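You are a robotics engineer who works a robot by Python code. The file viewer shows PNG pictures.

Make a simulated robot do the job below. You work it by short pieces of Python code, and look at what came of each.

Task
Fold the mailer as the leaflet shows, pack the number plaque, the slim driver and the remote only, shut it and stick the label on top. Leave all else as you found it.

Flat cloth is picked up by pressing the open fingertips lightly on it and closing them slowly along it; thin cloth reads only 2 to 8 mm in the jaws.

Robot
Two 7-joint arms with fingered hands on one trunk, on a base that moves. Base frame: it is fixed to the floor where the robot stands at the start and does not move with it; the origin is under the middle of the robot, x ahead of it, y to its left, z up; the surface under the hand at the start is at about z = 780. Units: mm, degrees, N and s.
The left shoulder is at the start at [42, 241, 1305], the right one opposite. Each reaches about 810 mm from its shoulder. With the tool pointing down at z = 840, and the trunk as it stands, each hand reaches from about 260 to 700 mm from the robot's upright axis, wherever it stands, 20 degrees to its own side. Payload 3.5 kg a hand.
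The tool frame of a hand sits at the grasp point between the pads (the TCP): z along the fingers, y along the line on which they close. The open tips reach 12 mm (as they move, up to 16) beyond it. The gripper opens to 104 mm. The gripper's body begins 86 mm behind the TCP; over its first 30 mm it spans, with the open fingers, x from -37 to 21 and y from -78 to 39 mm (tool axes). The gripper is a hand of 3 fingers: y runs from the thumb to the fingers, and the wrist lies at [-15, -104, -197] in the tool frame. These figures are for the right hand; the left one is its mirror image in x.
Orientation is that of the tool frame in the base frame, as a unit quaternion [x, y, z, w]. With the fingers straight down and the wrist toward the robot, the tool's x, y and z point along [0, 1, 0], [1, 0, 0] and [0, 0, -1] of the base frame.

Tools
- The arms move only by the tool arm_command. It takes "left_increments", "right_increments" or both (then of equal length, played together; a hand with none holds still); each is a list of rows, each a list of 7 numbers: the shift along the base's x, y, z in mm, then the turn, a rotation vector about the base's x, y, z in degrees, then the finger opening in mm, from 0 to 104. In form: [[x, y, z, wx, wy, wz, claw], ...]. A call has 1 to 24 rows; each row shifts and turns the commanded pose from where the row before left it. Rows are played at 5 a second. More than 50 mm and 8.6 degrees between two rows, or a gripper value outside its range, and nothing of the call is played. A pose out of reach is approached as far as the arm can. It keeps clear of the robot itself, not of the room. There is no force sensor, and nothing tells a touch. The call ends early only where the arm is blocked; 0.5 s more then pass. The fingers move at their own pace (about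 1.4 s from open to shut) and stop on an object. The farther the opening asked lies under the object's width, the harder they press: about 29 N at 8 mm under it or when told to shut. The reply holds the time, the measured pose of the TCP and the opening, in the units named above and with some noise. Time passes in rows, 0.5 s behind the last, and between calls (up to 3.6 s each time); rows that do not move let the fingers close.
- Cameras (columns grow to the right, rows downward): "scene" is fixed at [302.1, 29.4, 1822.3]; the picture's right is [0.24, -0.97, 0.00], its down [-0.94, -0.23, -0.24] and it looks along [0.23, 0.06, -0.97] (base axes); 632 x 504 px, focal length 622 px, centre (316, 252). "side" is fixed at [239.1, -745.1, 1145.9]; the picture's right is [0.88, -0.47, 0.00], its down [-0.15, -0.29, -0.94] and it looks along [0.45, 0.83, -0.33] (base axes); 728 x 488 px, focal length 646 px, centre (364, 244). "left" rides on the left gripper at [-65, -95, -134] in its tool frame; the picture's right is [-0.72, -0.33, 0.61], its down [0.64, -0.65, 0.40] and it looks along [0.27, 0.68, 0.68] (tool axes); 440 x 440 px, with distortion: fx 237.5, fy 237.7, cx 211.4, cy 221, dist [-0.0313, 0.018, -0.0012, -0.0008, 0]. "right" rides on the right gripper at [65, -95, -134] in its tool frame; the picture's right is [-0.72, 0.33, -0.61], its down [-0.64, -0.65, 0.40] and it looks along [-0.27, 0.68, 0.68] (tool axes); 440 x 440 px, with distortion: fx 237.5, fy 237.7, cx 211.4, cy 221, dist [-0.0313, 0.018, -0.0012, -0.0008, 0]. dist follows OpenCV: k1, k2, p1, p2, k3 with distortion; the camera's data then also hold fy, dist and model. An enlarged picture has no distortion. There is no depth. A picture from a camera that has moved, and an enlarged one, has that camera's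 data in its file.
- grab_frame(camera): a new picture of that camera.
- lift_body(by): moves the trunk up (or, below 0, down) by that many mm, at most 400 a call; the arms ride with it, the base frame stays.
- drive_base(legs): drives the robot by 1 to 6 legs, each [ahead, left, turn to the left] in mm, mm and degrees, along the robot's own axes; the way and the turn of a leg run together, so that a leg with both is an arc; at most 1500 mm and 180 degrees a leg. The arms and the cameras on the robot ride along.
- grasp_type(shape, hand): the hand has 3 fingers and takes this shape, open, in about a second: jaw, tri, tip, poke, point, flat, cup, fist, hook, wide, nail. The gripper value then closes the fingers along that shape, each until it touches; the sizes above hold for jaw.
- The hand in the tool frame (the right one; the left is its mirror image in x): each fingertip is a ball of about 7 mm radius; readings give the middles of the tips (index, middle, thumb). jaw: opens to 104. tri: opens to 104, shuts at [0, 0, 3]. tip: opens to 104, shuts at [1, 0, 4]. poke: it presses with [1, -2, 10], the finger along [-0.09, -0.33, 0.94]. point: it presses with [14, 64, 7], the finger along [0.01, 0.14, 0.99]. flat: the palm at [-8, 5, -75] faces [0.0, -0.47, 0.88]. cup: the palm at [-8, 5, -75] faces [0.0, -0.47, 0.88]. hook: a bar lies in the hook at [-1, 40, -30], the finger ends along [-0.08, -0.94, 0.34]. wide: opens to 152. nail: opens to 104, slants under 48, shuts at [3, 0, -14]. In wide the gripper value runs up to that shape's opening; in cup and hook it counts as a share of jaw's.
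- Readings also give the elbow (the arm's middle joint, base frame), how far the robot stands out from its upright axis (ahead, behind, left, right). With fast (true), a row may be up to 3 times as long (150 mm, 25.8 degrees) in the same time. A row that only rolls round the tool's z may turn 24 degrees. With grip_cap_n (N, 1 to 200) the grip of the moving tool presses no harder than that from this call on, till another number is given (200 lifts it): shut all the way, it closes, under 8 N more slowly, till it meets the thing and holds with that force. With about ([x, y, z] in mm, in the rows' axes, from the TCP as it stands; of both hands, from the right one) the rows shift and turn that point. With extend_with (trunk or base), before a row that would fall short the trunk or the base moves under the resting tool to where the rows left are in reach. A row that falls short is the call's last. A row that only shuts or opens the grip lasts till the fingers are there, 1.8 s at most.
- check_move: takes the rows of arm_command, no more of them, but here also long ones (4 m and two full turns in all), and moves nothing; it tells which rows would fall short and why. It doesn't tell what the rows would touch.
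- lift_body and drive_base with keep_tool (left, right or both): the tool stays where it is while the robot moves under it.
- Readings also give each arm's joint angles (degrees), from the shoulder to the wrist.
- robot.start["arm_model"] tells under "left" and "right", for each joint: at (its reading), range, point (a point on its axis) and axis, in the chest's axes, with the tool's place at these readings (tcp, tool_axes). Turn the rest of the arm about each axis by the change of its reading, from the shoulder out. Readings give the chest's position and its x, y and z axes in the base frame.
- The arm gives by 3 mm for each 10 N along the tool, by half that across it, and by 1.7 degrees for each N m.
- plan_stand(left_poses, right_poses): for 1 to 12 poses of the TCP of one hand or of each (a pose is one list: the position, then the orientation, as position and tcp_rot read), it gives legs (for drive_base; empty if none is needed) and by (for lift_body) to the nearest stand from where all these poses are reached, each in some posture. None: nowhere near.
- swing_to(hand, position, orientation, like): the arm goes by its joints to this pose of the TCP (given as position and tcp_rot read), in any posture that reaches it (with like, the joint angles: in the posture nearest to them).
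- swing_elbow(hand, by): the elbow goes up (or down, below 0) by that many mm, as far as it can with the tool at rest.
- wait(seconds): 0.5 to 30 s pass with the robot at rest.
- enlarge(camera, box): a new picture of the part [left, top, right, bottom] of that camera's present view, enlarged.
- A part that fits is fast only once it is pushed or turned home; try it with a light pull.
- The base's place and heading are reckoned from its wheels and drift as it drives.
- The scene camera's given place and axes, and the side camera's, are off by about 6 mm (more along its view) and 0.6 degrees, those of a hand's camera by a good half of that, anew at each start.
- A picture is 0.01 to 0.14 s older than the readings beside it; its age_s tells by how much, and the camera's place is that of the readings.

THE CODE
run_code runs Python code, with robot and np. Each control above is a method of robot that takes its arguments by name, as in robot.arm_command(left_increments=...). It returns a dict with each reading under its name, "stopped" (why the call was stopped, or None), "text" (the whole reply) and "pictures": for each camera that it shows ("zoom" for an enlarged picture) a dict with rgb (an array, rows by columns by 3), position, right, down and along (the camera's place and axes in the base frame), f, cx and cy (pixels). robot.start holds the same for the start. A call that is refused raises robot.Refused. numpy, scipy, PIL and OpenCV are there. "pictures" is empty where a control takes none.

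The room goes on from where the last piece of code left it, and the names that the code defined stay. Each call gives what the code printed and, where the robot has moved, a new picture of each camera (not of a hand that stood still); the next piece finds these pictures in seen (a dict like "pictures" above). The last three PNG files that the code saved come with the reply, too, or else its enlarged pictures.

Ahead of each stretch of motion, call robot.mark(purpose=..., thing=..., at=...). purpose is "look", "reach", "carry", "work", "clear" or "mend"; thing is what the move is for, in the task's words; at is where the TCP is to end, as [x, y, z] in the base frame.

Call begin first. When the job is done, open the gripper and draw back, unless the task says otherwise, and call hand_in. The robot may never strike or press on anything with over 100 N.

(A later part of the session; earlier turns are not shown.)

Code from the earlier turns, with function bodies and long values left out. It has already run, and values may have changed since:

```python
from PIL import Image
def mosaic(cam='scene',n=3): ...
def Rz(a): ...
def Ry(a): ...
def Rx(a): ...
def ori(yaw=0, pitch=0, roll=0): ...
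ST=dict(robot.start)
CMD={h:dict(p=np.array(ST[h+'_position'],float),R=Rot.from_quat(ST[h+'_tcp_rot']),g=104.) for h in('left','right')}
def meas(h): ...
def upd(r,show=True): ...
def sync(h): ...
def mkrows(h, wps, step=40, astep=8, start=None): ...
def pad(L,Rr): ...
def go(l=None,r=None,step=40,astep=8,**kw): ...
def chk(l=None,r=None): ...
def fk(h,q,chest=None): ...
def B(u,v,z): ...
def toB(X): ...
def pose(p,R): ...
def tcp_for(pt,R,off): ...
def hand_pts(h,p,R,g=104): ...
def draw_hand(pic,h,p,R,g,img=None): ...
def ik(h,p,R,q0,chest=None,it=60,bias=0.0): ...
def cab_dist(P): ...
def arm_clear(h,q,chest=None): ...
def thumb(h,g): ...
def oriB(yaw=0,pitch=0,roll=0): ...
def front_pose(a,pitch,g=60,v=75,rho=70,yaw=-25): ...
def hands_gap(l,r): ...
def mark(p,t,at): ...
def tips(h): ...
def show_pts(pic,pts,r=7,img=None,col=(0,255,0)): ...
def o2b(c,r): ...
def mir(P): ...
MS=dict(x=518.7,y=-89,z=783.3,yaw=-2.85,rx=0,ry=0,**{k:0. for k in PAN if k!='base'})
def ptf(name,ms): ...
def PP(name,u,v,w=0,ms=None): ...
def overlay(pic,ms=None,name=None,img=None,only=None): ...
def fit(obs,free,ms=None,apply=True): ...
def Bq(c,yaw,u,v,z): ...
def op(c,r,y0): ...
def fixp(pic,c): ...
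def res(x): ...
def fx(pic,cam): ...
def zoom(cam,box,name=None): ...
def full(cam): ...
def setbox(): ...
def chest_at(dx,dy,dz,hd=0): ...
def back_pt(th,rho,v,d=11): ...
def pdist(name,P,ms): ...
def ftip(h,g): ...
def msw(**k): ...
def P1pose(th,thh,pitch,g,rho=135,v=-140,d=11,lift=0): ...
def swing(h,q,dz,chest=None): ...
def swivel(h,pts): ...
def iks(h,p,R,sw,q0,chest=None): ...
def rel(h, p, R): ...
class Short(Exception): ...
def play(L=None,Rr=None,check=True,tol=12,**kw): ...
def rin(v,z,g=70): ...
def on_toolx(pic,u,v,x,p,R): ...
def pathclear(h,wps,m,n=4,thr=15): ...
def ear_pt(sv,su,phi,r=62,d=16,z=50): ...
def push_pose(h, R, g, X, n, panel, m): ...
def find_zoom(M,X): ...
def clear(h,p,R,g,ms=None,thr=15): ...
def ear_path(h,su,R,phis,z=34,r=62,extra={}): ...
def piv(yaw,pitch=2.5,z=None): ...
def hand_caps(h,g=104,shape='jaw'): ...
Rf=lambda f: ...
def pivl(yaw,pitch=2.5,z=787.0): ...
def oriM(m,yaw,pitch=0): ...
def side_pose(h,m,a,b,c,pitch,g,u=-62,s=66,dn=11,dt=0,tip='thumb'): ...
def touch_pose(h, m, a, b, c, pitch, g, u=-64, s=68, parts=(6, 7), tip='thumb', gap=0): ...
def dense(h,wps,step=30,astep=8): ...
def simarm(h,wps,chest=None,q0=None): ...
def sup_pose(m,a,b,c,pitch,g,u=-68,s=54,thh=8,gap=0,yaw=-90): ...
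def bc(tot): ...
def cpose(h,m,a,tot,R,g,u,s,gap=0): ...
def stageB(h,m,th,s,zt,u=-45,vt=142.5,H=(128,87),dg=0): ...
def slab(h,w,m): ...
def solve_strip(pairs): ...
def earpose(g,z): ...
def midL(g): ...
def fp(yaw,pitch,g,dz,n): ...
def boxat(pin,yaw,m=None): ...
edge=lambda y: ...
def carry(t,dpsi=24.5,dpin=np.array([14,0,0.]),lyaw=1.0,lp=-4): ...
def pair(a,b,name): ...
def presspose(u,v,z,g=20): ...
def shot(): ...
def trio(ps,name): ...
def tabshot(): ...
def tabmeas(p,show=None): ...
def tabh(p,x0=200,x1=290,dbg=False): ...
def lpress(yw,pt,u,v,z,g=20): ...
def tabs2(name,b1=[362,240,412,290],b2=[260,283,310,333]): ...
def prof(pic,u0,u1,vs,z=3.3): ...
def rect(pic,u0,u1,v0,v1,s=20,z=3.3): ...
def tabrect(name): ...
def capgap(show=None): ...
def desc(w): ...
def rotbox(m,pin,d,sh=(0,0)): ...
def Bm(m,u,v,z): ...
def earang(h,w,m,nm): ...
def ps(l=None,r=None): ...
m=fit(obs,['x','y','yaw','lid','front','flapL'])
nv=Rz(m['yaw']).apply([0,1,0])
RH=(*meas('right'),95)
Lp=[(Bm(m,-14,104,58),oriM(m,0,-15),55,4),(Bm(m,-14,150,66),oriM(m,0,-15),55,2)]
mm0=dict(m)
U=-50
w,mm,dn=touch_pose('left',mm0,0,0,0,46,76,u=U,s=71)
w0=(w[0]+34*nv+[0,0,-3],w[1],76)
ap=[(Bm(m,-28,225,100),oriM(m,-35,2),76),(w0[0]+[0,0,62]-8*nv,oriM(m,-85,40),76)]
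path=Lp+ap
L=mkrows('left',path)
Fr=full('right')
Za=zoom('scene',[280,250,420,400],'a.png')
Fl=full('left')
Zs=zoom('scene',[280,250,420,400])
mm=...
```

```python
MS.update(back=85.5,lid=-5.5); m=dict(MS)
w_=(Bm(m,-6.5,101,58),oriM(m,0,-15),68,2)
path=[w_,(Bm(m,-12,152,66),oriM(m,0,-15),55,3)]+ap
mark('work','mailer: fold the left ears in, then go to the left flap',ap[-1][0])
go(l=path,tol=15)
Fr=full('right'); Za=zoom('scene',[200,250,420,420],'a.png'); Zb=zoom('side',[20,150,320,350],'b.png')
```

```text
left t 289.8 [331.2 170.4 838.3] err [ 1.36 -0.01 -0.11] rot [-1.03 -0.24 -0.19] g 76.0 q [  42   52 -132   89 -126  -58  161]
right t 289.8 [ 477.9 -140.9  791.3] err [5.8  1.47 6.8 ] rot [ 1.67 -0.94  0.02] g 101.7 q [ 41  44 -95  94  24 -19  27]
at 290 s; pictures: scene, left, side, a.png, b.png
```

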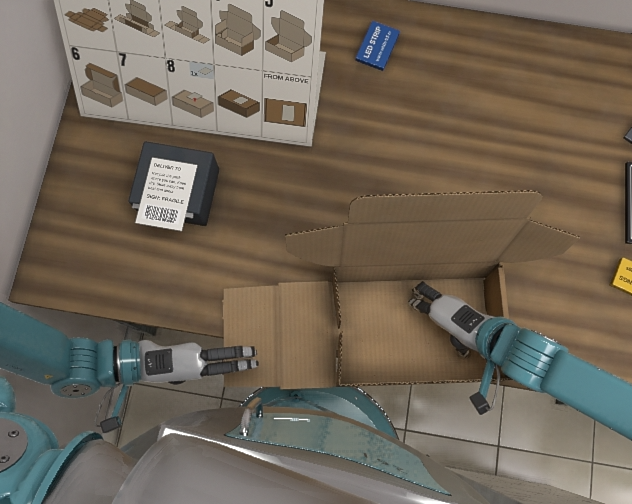

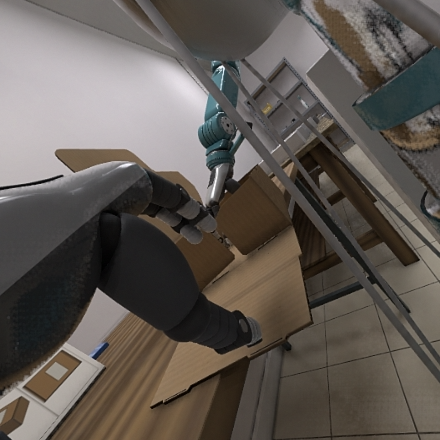

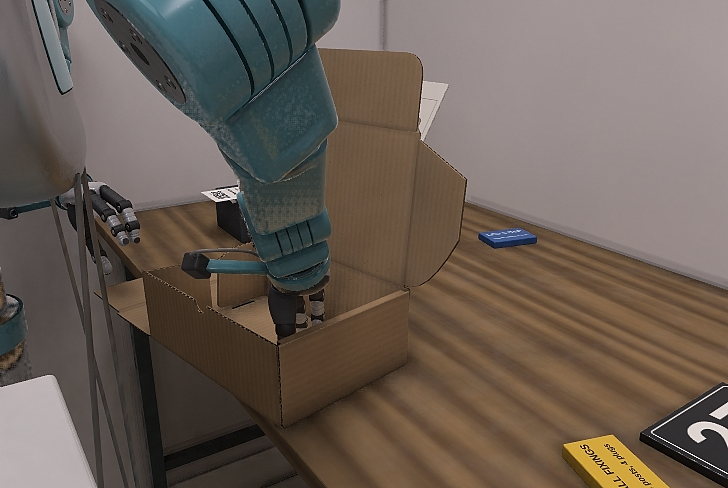

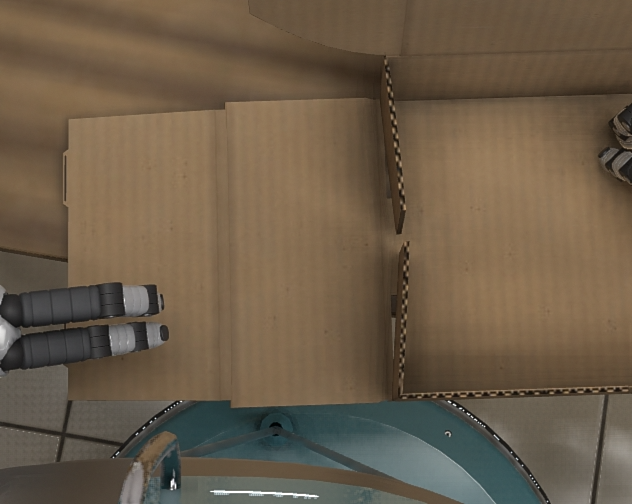

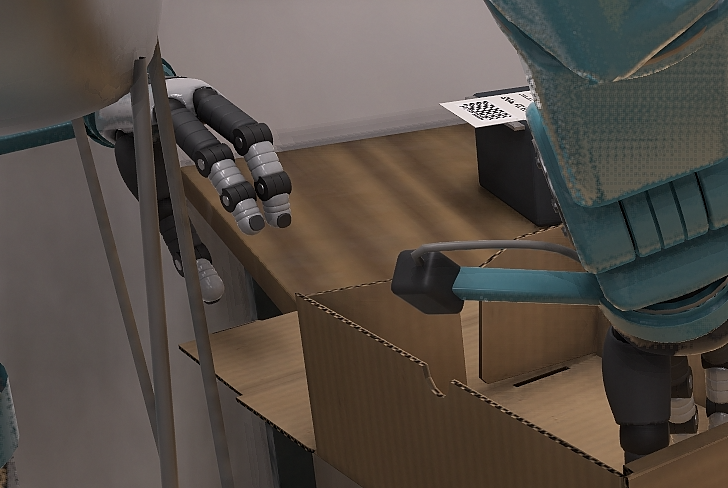

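```python
Fl=full('left')
obs=[(Za,(68,400),('innerL',-81.5,314.5)),(Za,(69,119),('innerL',81.5,314.5)),(Za,(226,102),('sideL',87.4,221.5)),(Za,(231,407),('sideL',-87.4,221.5)),(Fl,(313,323),('innerL',-81.5,314.5)),(Fl,(150,407),('innerL',81.5,314.5)),(Zb,(179,346),('innerL',-81.5,314.5)),(Zb,(237,398),('sideL',-87.4,221.5)),(Za,(402,397),('front',-174.7,131)),(Za,(386,57),('back',174.5,131))]
m=fit(obs,['x','y','yaw','back','front']); m=fit([(Za,(406,242),('earFL',-156.4,212.5)),(Za,(403,207),('earBL',156.4,212.5))],['earFL','earBL']); setbox(); nv=Rz(m['yaw']).apply([0,1,0])
overlay(Fl,m,'a.png')
w,mm,dn=touch_pose('left',m,0,0,0,46,76,u=U,s=71); w0=(w[0]+34*nv+[0,0,-4],w[1],76)
RAISE=[w0,(w[0]+[0,0,-3],w[1],76,2)]
for a,pt,s in((8,46,70),(18,44,67),(30,41,62),(42,38,58),(54,33,55),(66,27,53),(78,20,52),(88,14,52)):
    w,mm,dn=touch_pose('left',m,a,0,0,pt,76 if a<40 else 60,u=U,s=s,parts=(6,7,8)); RAISE.append(w); print(a,pt,dn,np.round(toB(w[0])),clear('left',*w,mm,12)[:130])
simarm('left',RAISE); L=mkrows('left',RAISE); print(len(L)); print(robot.check_move(left_increments=L[:24])['text'][:200])
```

```text
{'x': 460.2, 'y': -99.3, 'yaw': 16.1, 'back': 86.6, 'front': 89.7} res mm [0.32 0.95 0.65 1.38 3.92 1.52 2.31 1.3  2.39 1.14]
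{'earFL': 96.0, 'earBL': 95.5} res mm [1.45 1.5 ]
8 46 33.5 [-50. 272.  28.] table/t3 -14 innerL/t2-0 innerL/t3-6 innerL/t1+10
18 44 30.0 [-50. 266.  59.] innerL/t2-0 innerL/t3-5 innerL/t1+12
30 41 27.0 [-50. 250.  91.] innerL/t2-0 innerL/t3-5 innerL/t1-11
42 38 20.5 [-50. 233. 117.] innerL/t2-0 innerL/t3-3 innerL/t1-12
54 33 17.0 [-50. 205. 139.] innerL/t2-0 innerL/t3-2 innerL/t1-11
66 27 14.5 [-50. 174. 154.] innerL/t2-0 innerL/t3-2 innerL/t1-11
78 20 12.5 [-50. 140. 162.] innerL/t2-0 innerL/t3-2 innerL/t1-11
88 14 11.0 [-50. 112. 164.] innerL/t3-0 innerL/t2-0
left [327.83 178.91 775.41] res 6.7 [  33   36 -136   56 -127  -78  170] elbow [ 296.15  401.68 1116.66] cab 652
left [337.26 146.25 776.41] res 2.1 [  35   34 -137   59 -124  -74  170] elbow [ 307.98  391.07 1115.61] cab 640
left [336.7  148.2  807.54] res 0.0 [  41   39 -138   72 -125  -70  166] elbow [ 318.74  417.4  1141.72] cab 641
left [338.36 142.45 838.66] res 0.0 [  47   45 -139   85 -124  -62  162] elbow [ 327.04  440.78 1170.86] cab 634
left [342.74 127.29 871.08] res 0.0 [  53   50 -139   99 -122  -51  157] elbow [ 331.51  459.12 1198.49] cab 615
left [347.64 110.33 896.86] res 0.0 [  57   53 -138  109 -117  -41  152] elbow [ 331.88  470.02 1216.33] cab 596
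left [355.39  83.49 918.93] res 0.2 [  58   55 -131  118 -102  -28  138] elbow [ 330.01  474.9  1223.02] cab 567
left [364.02  53.62 933.92] res 0.2 [  60   51 -127  125  -64  -22  106] elbow [ 349.43  461.44 1222.92] cab 534
left [373.24  21.7  941.94] res 0.0 [  73   38 -135  128  -36  -33   92] elbow [ 413.16  408.66 1243.95] cab 497
left [381.15  -5.67 943.7 ] res 0.0 [  79   26 -136  127  -19  -39   90] elbow [ 451.41  354.13 1264.08] cab 465
12
every row is in reach
left fingertips at the last pose, as now bent (base frame): [[389.0, -51.0, 952.0], [405.0, -47.0, 952.0], [370.0, 35.0, 930.0]]
at 290 s; pictures: scene, side, a.png
```

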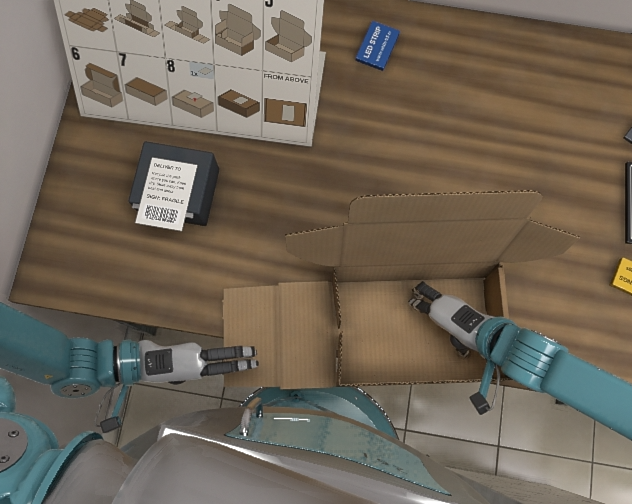

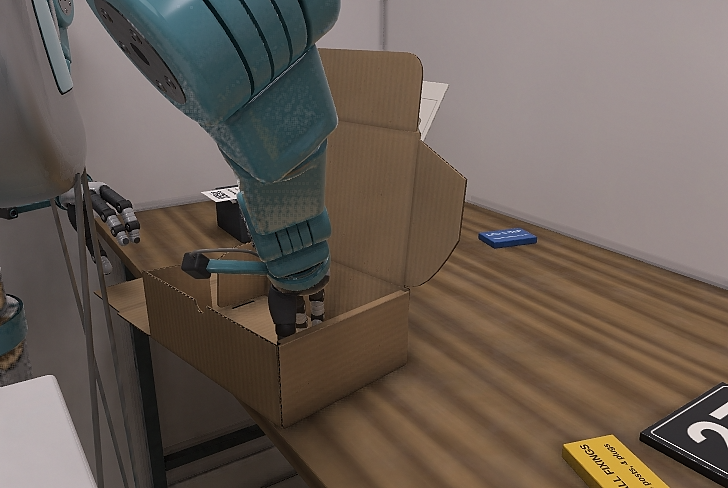

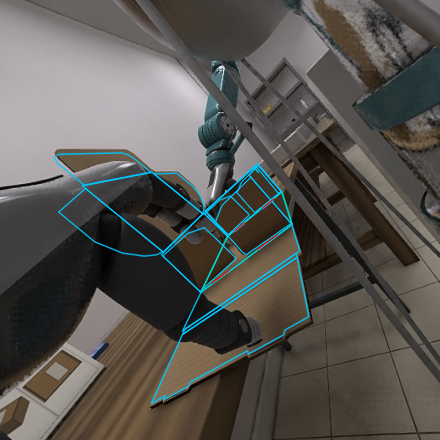

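```python
RAISE[0]=(RAISE[0][0]+2*nv,RAISE[0][1],76,3)
mark('work','mailer: raise the left side wall',RAISE[5][0])
go(l=RAISE[:2]+[x+(2,) for x in RAISE[2:6]],tol=15)
mm=dict(m); mm.update(sideL=42)
Fl=full('left'); Za=zoom('scene',[200,250,420,420]); Zb=zoom('side',[20,130,320,330]); overlay(Fl,mm,'a.png',only=['sideL','innerL','stripL','base','front']); overlay(Za,mm,'b.png',only=['sideL','innerL','stripL','base','front']); overlay(Zb,mm,'c.png',only=['sideL','innerL','stripL','base','front']);
```

```text
left t 292.9 [347.6 109.6 898. ] err [-0.04 -0.73  1.14] rot [-0.8  -0.1   0.17] g 53.1 q [  53   55 -131  108 -122  -39  155]
right t 292.9 [ 477.9 -140.9  791.2] err [5.8  1.47 6.7 ] rot [ 1.67 -0.94  0.17] g 101.5 q [ 41  44 -95  94  24 -19  27]
at 293 s; pictures: scene, left, side, a.png, b.png, c.png
```

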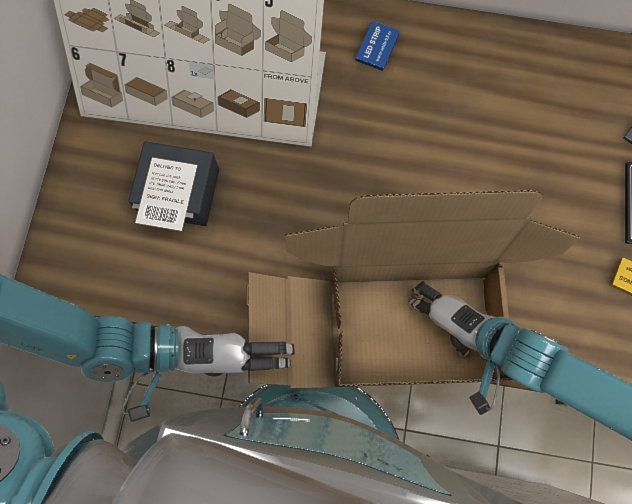

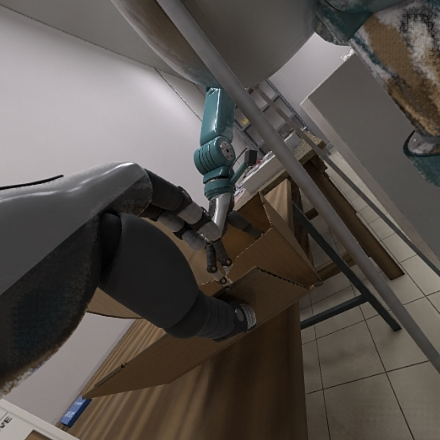

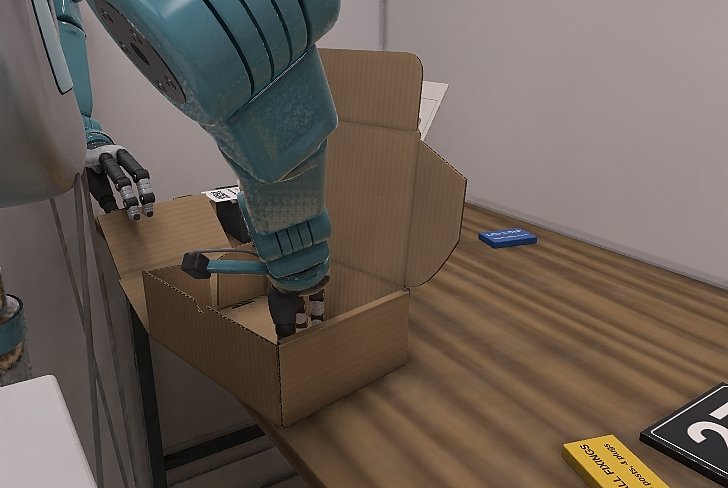

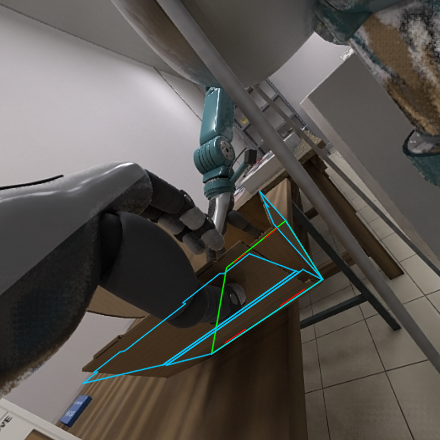

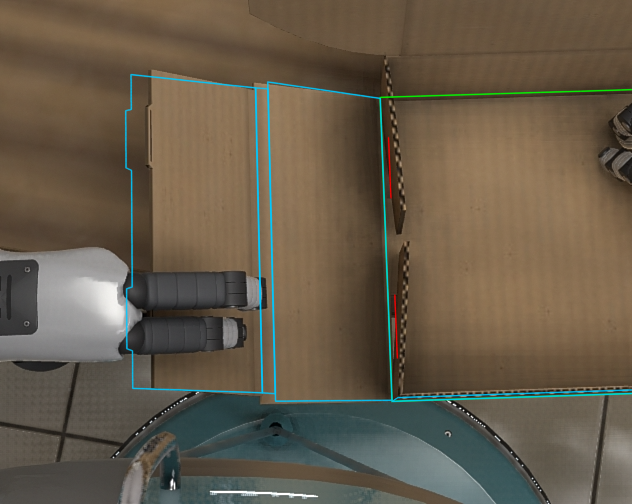

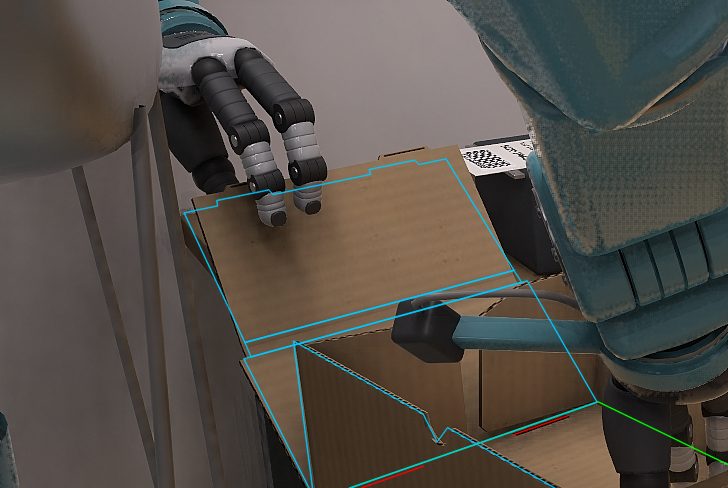

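```python
Za=zoom('scene',[200,250,420,420]); Zb=zoom('side',[20,130,320,330]); 
obs=[(Za,(153,388),('innerL',-81.5,312)),(Za,(152,70),('innerL',81.5,312)),(Za,(254,83),('sideL',87.4,219.5)),(Za,(261,403),('sideL',-87.4,219.5)),(Zb,(193,198),('innerL',-81.5,312)),(Zb,(458,145),('innerL',81.5,312)),(Zb,(240,362),('sideL',-87.4,219.5))]
m2=fit(obs,['sideL','stripL'],ms=mm,apply=False)
print(ST['left_fingertips'],ST['left_gripper_width']); print([toB(t) for t in tips('left')])
Zc=zoom('left',[130,150,330,350],'c.png')
```

```text
{'sideL': 36.9, 'stripL': 19.4} res mm [1.61 1.27 1.63 1.88 2.56 1.39 1.25]
[[-6.0, 29.9, 3.7], [10.6, 35.8, 3.3], [0.2, -31.6, 3.1]] 53.1
[array([-56.13, 206.32, 133.86]), array([-39.51, 202.02, 137.83]), array([-50.16, 254.65,  95.79])]
at 294 s; pictures: c.png
```

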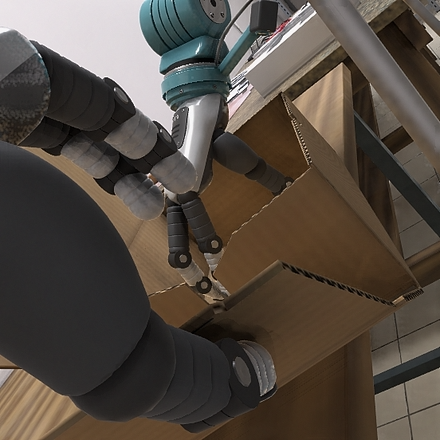

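```python
r=robot.grab_frame(camera='left'); print(r.keys()); print(r['text'][:900])
```

```text
dict_keys(['stopped', 'text', 'taken', 'pictures'])
taken
at 294 s; pictures: none, as the robot has not moved
```

```python
def tipL(a,tot,s,off=8.1,fb=.5):
    r=np.radians; Bh=np.array([133.2,2.2])+88.4*np.array([np.cos(r(a)),np.sin(r(a))]); C=Bh+6.85*np.array([np.cos(r(a+tot*fb)),np.sin(r(a+tot*fb))])
    ph=r(a+tot); return C+s*np.array([np.cos(ph),np.sin(ph)])+off*np.array([np.sin(ph),-np.cos(ph)])
def thumbpose(a,tot,s,pt,g,u=U,off=8.6):
    v,z=tipL(a,tot,s,off); R=oriM(m,-90,pt); return (Bm(m,u,v,z)-R.apply(thumb('left',g)),R,g)
def mL(a,tot,fb=.5): mm=dict(m); mm.update(sideL=a,stripL=tot*fb,innerL=tot*(1-fb)); return mm
FOLD=[]
for a,tot,pt,s,g in((50,22,35,55,60),(62,27,31,54,60),(74,33,25,53,60),(84,40,19,52,60),(89,52,15,52,60),(90,66,13,52,45),(90,78,12,52,30),(90,88,12,52,30)):
    w=thumbpose(a,tot,s,pt,g)
    if a<70: w,_,_=touch_pose('left',m,a,tot/2,tot/2,pt,g,u=U,s=s,parts=(6,7,8))
    FOLD.append(w); print(a,tot,np.round(toB(w[0])),clear('left',*w,mL(a,tot),12)[:130],hands_gap(w,RH))
print(toB(CMD['left']['p']))
simarm('left',FOLD); L=mkrows('left',FOLD); print(len(L)); print(robot.check_move(left_increments=L[:24])['text'][:200])
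```

```text
50 22 [-50. 190. 151.] innerL/t3-0 innerL/t2-2 (184, 3, 9)
62 27 [-50. 156. 165.] innerL/t3-0 innerL/t2-7 (154, 3, 9)
74 33 [-50. 117. 165.] innerL/t3-_1 innerL/t2-10 (118, 3, 9)
84 40 [-50.  84. 159.] innerL/t3-_1 (87, 3, 9)
89 52 [-50.  61. 148.] innerL/t3-_2 (64, 3, 9)
90 66 [-50.  57. 134.] innerL/t3-_2 innerL/i3+10 innerL/m3+10 (61, 3, 9)
90 78 [-50.  58. 122.] innerL/t3-_3 innerL/i3-_2 innerL/m3-_2 (62, 4, 9)
90 88 [-50.  55. 113.] innerL/t3-_3 innerL/i3-4 innerL/m3-4 (58, 4, 9)
[-50.   232.66 116.86]
left [359.38  69.67 931.42] res 0.2 [  51   57 -121  119 -105  -23  140] elbow [ 313.84  479.1  1213.02] cab 558
left [369.01  36.34 945.33] res 0.3 [  51   53 -116  124  -68  -18  106] elbow [ 328.79  464.63 1203.86] cab 525
left [379.71  -0.69 944.88] res 0.1 [  65   39 -126  125  -40  -29   91] elbow [ 395.    413.46 1216.39] cab 484
left [388.89 -32.46 938.78] res 0.0 [  71   27 -129  123  -23  -35   87] elbow [ 437.16  357.75 1230.76] cab 447
left [395.24 -54.44 927.84] res 0.1 [  74   19 -130  118  -14  -37   87] elbow [ 454.72  317.94 1237.54] cab 420
left [396.48 -58.73 914.05] res 0.0 [  74   16 -131  115  -12  -37   87] elbow [ 457.24  304.08 1235.01] cab 409
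left [396.05 -57.25 901.78] res 0.2 [  73   15 -131  113  -12  -36   87] elbow [ 455.75  300.52 1229.57] cab 405
left [396.89 -60.17 892.57] res 0.2 [  71   15 -131  111  -13  -35   87] elbow [ 453.29  297.23 1222.5 ] cab 400
9
every row is in reach
left fingertips at the last pose, as now bent (base frame): [[402.0, -99.0, 898.0], [418.0, -94.0, 898.0], [387.0, -25.0, 883.0]]
at 294 s; pictures: scene, side
```

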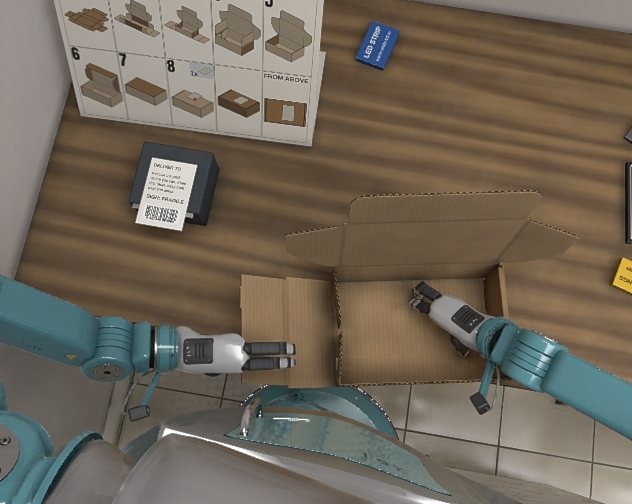

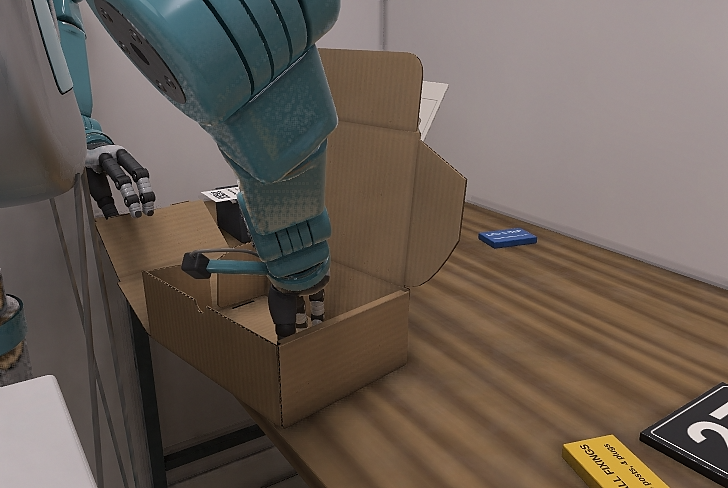

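```python
mark('work','mailer: left side wall up, inner wall over',FOLD[4][0])
go(l=[x+(2,) for x in FOLD[:5]],tol=15)
mm=mL(89,52); ON=['sideL','innerL','stripL','base','front']
Fl=full('left'); Za=zoom('scene',[250,250,470,420]); Zb=zoom('side',[70,130,370,330]); overlay(Fl,mm,'a.png',only=ON); overlay(Za,mm,'b.png',only=ON); overlay(Zb,mm,'c.png',only=ON);
print([toB(t) for t in tips('left')])
```

```text
left t 296.9 [395.1 -53.5 928.6] err [-0.14  0.94  0.76] rot [-0.55 -0.03  0.11] g 64.0 q [  73   20 -129  118  -15  -37   86]
right t 296.9 [ 477.9 -140.9  791.2] err [5.8  1.47 6.7 ] rot [ 1.67 -0.94  0.17] g 101.5 q [ 41  45 -95  94  24 -20  27]
[array([-55.69,  25.31, 154.89]), array([-38.49,  26.  , 154.57]), array([-48.98, 100.5 , 134.8 ])]
at 297 s; pictures: scene, left, side, a.png, b.png, c.png
```

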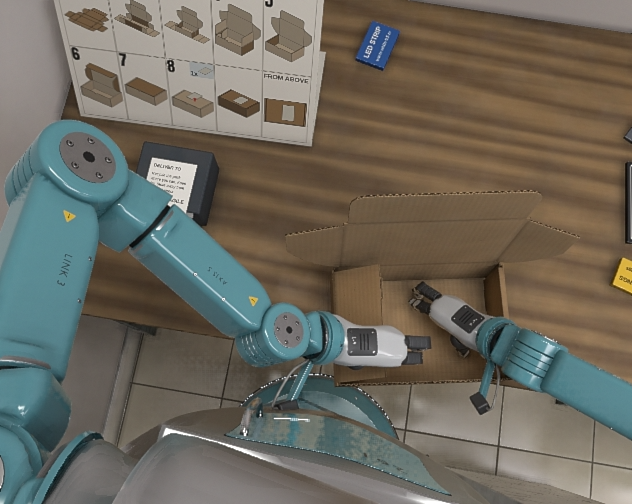

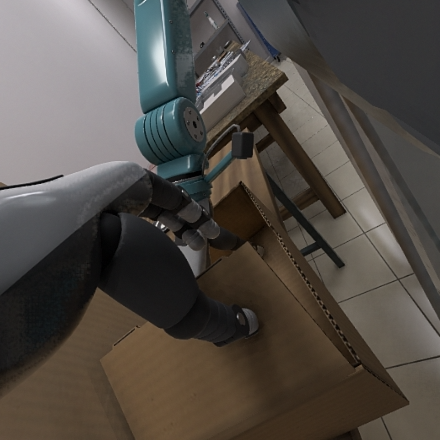

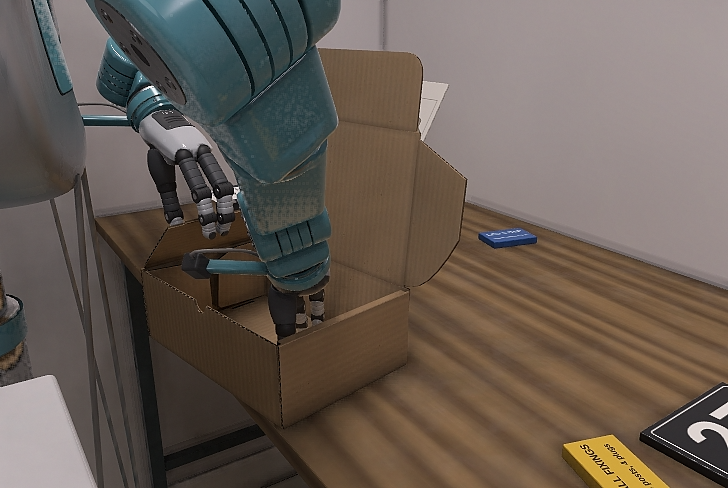

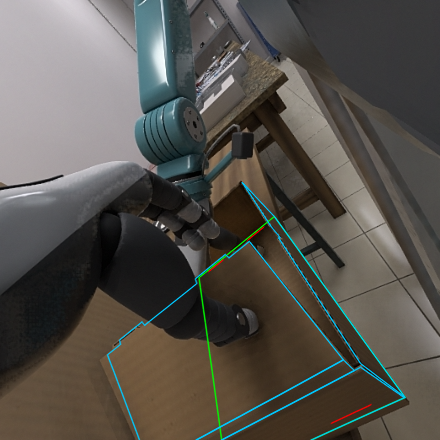

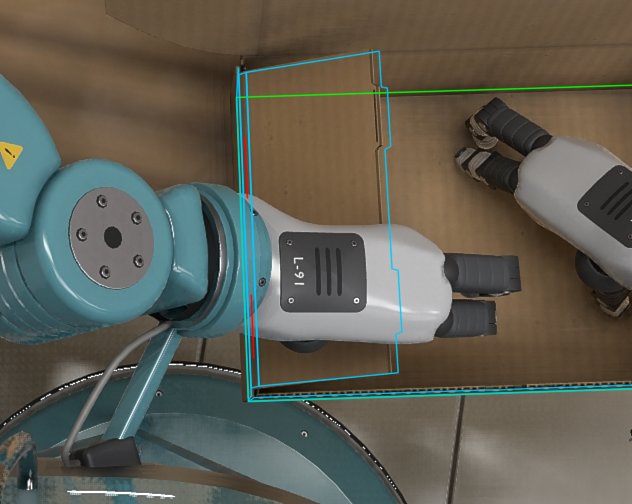

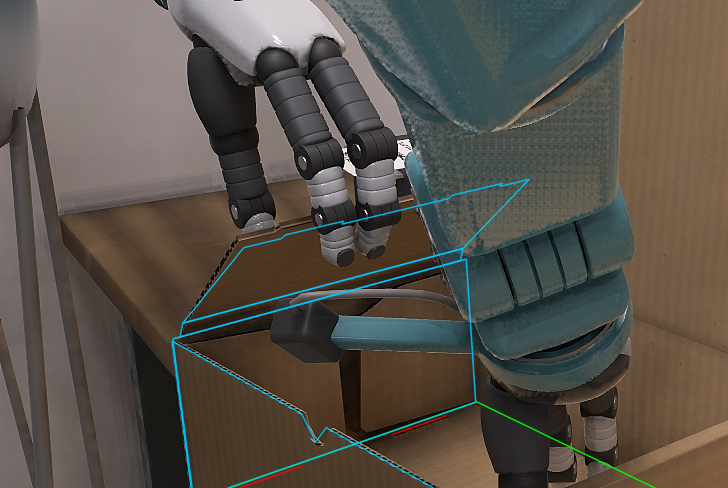

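```python
def bright(p,name,k=1.7,sc=1): 
    I=Image.fromarray(np.clip(p['rgb'].astype(float)*k,0,255).astype(np.uint8)); I.resize((I.width*sc,I.height*sc),Image.LANCZOS).save(name)
bright(zoom('side',[130,258,166,282]),'a.png'); bright(zoom('left',[335,340,385,390]),'b.png',2.2,2)
```

```text
at 297 s; pictures: a.png, b.png
```

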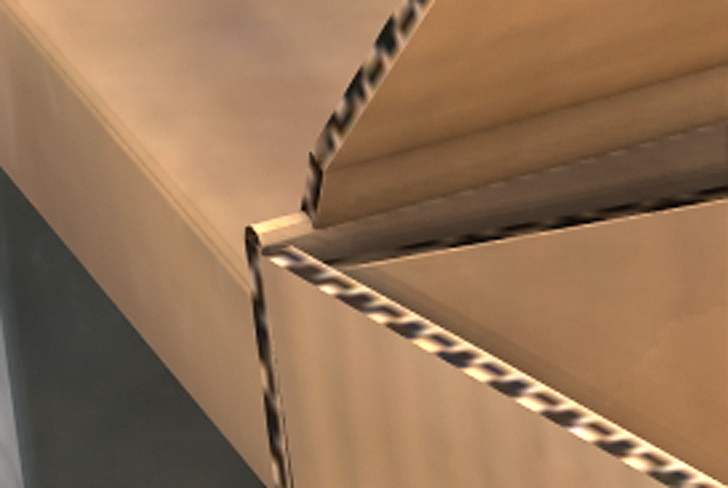

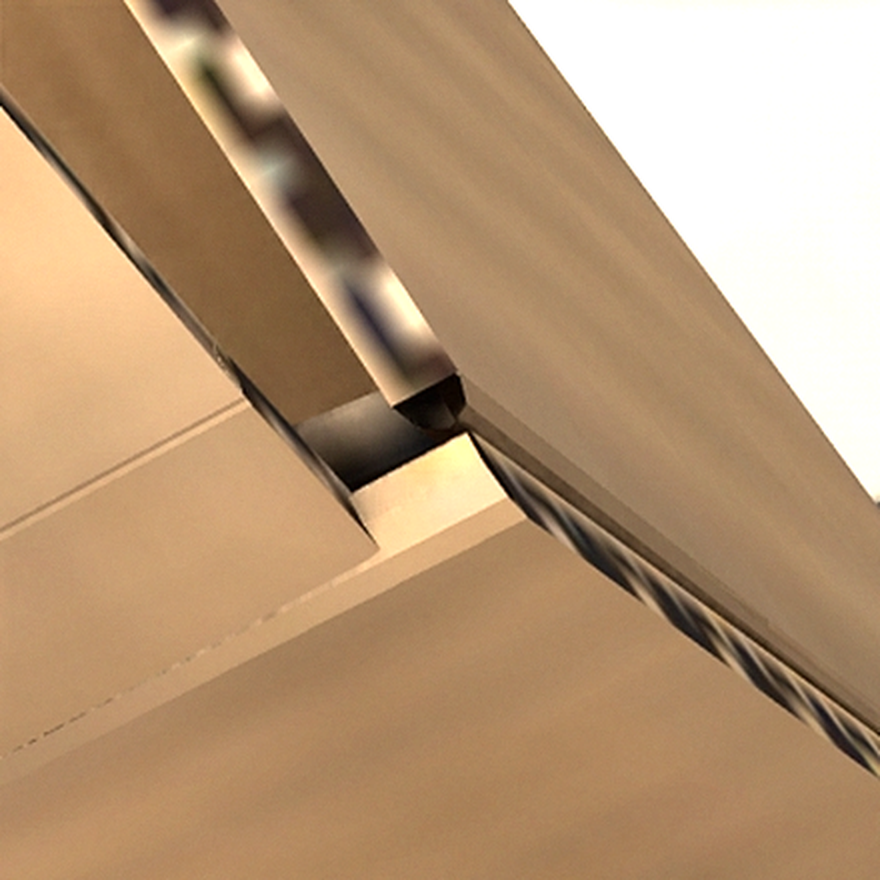

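```python
fbf=lambda tot:(tot/2-11)/tot
def thumbpose(a,tot,s,pt,g,u=U,off=8.1):
    v,z=tipL(a,tot,s,off,fbf(tot)); R=oriM(m,-90,pt); return (Bm(m,u,v,z)-R.apply(thumb('left',g)),R,g)
def fingpose(tot,s,pt,g,u=U,off=8.1):
    v,z=tipL(90,tot,s,off,fbf(tot)); R=oriM(m,-90,pt); return (Bm(m,u,v,z)-R.apply(ftip('left',g)),R,g)
TR=[thumbpose(90,66,48,15,52)+(2,),thumbpose(90,80,46.5,17,48)+(2,),thumbpose(90,90,45,18,48)+(2,)]
for g in(37,26,14): TR.append(thumbpose(90,90,45,17,g))
TR.append(thumbpose(90,90,45,15,14))
for w in TR: print(np.round(toB(w[0])),clear('left',*w[:3],mL(90,90,fbf(90)),14)[:130],hands_gap(w,RH))
simarm('left',TR); L=mkrows('left',TR); print(len(L)); print(robot.check_move(left_increments=L[:24])['text'][:200])
```

```text
[-50.  58. 134.]  (60, 3, 9)
[-50.  56. 124.] innerL/t3-4 (58, 3, 9)
[-50.  55. 116.] innerL/t3-_4 (56, 4, 9)
[-50.  60. 114.] innerL/t3-_4 innerL/i3-10 innerL/m3-10 (62, 4, 9)
[-50.  65. 112.] innerL/t3-_4 innerL/i3-6 innerL/m3-6 (69, 4, 9)
[-50.  71. 111.] innerL/t3-_4 innerL/i3-3 innerL/m3-3 (78, 4, 9)
[-50.  71. 110.] innerL/t3-_4 innerL/i3-2 innerL/m3-2 (77, 4, 9)
left [396.05 -57.23 914.48] res 0.0 [  72   19 -129  116  -15  -36   86] elbow [ 450.23  316.46 1225.2 ] cab 413
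left [396.68 -59.43 903.77] res 0.0 [  68   20 -128  113  -20  -34   87] elbow [ 440.36  322.79 1209.  ] cab 412
left [396.94 -60.32 896.02] res 0.0 [  65   21 -127  111  -23  -32   88] elbow [ 433.86  325.89 1199.21] cab 411
left [395.53 -55.45 893.89] res 0.1 [  66   21 -128  112  -22  -33   87] elbow [ 435.21  326.34 1201.79] cab 413
left [394.07 -50.4  892.29] res 0.1 [  66   22 -128  112  -23  -33   87] elbow [ 433.08  331.01 1200.92] cab 417
left [392.48 -44.89 890.53] res 0.1 [  65   23 -128  112  -24  -32   87] elbow [ 430.54  336.28 1199.94] cab 421
left [392.54 -45.09 890.06] res 0.0 [  67   21 -129  112  -20  -34   87] elbow [ 437.88  327.36 1207.18] cab 417
10
every row is in reach
left fingertips at the last pose, as now bent (base frame): [[397.0, -83.0, 897.0], [414.0, -78.0, 897.0], [382.0, -9.0, 877.0]]
at 297 s; pictures: scene, side
```

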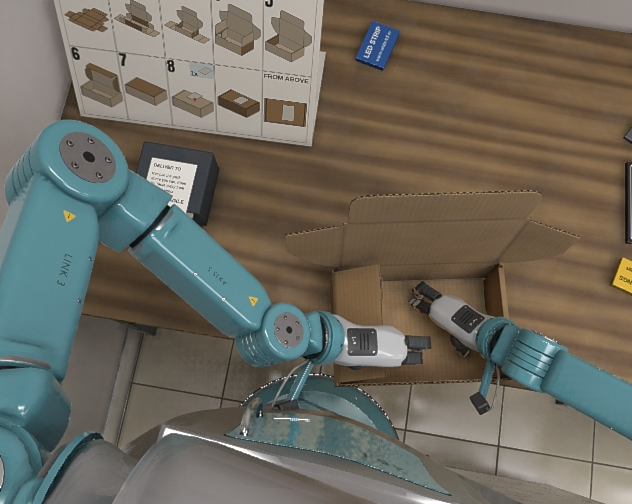

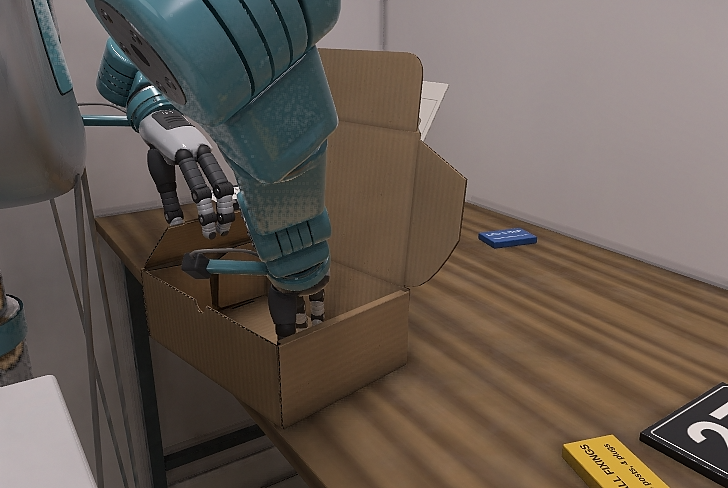

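```python
TR=[thumbpose(90,66,48,15,52,off=6)+(2,),thumbpose(90,80,46.5,17,48,off=5)+(2,),thumbpose(90,90,45,19,48,off=4)+(2,)]
for g in(37,26,14): TR.append(thumbpose(90,90,45,18,g,off=4))
TR.append(thumbpose(90,90,45,15,14,off=4))
mark('work','mailer: roll the left inner wall over',TR[-1][0])
go(l=TR,tol=15)
mm=mL(90,90,fbf(90))
Fl=full('left'); Za=zoom('scene',[250,250,470,420]); Zb=zoom('side',[110,190,290,310]); overlay(Fl,mm,'a.png',only=ON); overlay(Za,mm,'b.png',only=ON); overlay(Zb,mm,'c.png',only=ON);
print([toB(t) for t in tips('left')])
```

```text
left t 299.4 [392.7 -45.8 888.3] err [ 0.16 -0.71  2.34] rot [-0.98 -0.33  0.04] g 15.0 q [  66   22 -129  112  -23  -33   87]
right t 299.4 [ 477.8 -141.   791.2] err [5.7  1.37 6.7 ] rot [ 1.67 -0.94  0.17] g 102.0 q [ 41  45 -95  94  24 -20  27]
[array([-56.53,  54.05, 110.22]), array([-39.23,  55.  , 109.13]), array([-51.64,  78.95, 103.06])]
at 300 s; pictures: scene, left, side, a.png, b.png, c.png
```

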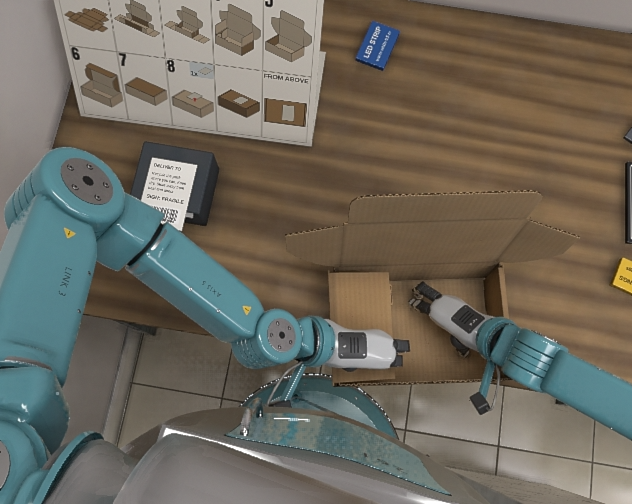

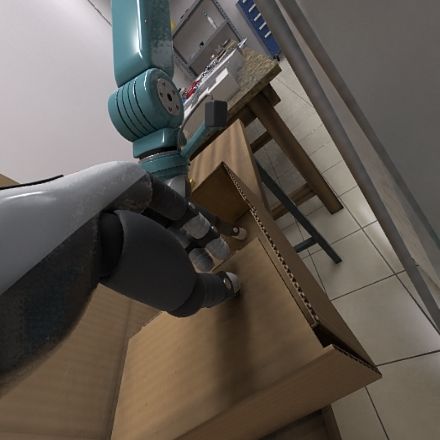

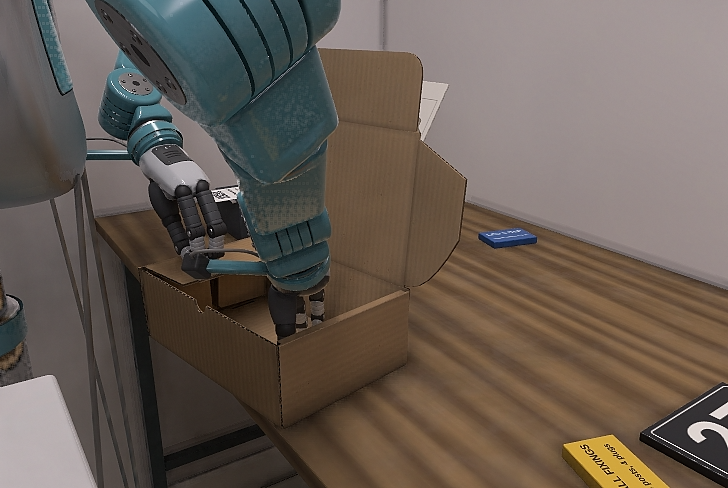

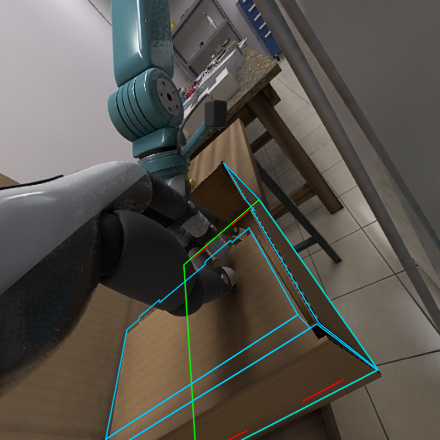

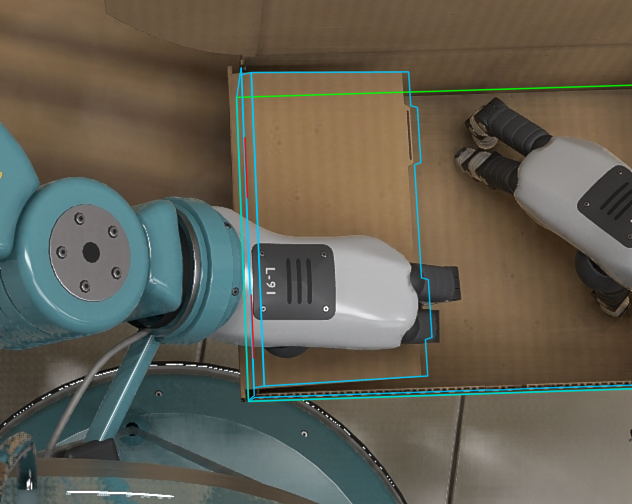

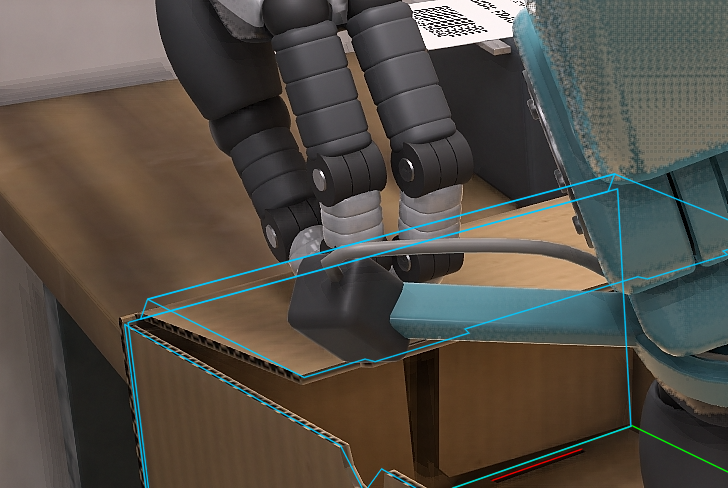

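```python
Z1=zoom('side',[130,258,166,282]); bright(Z1,'a.png'); Z2=zoom('left',[295,310,355,370]); bright(Z2,'b.png',2.2,2); Z3=zoom('left',[150,190,280,320]); bright(Z3,'c.png',2,2)
```

```text
at 300 s; pictures: a.png, b.png, c.png
```

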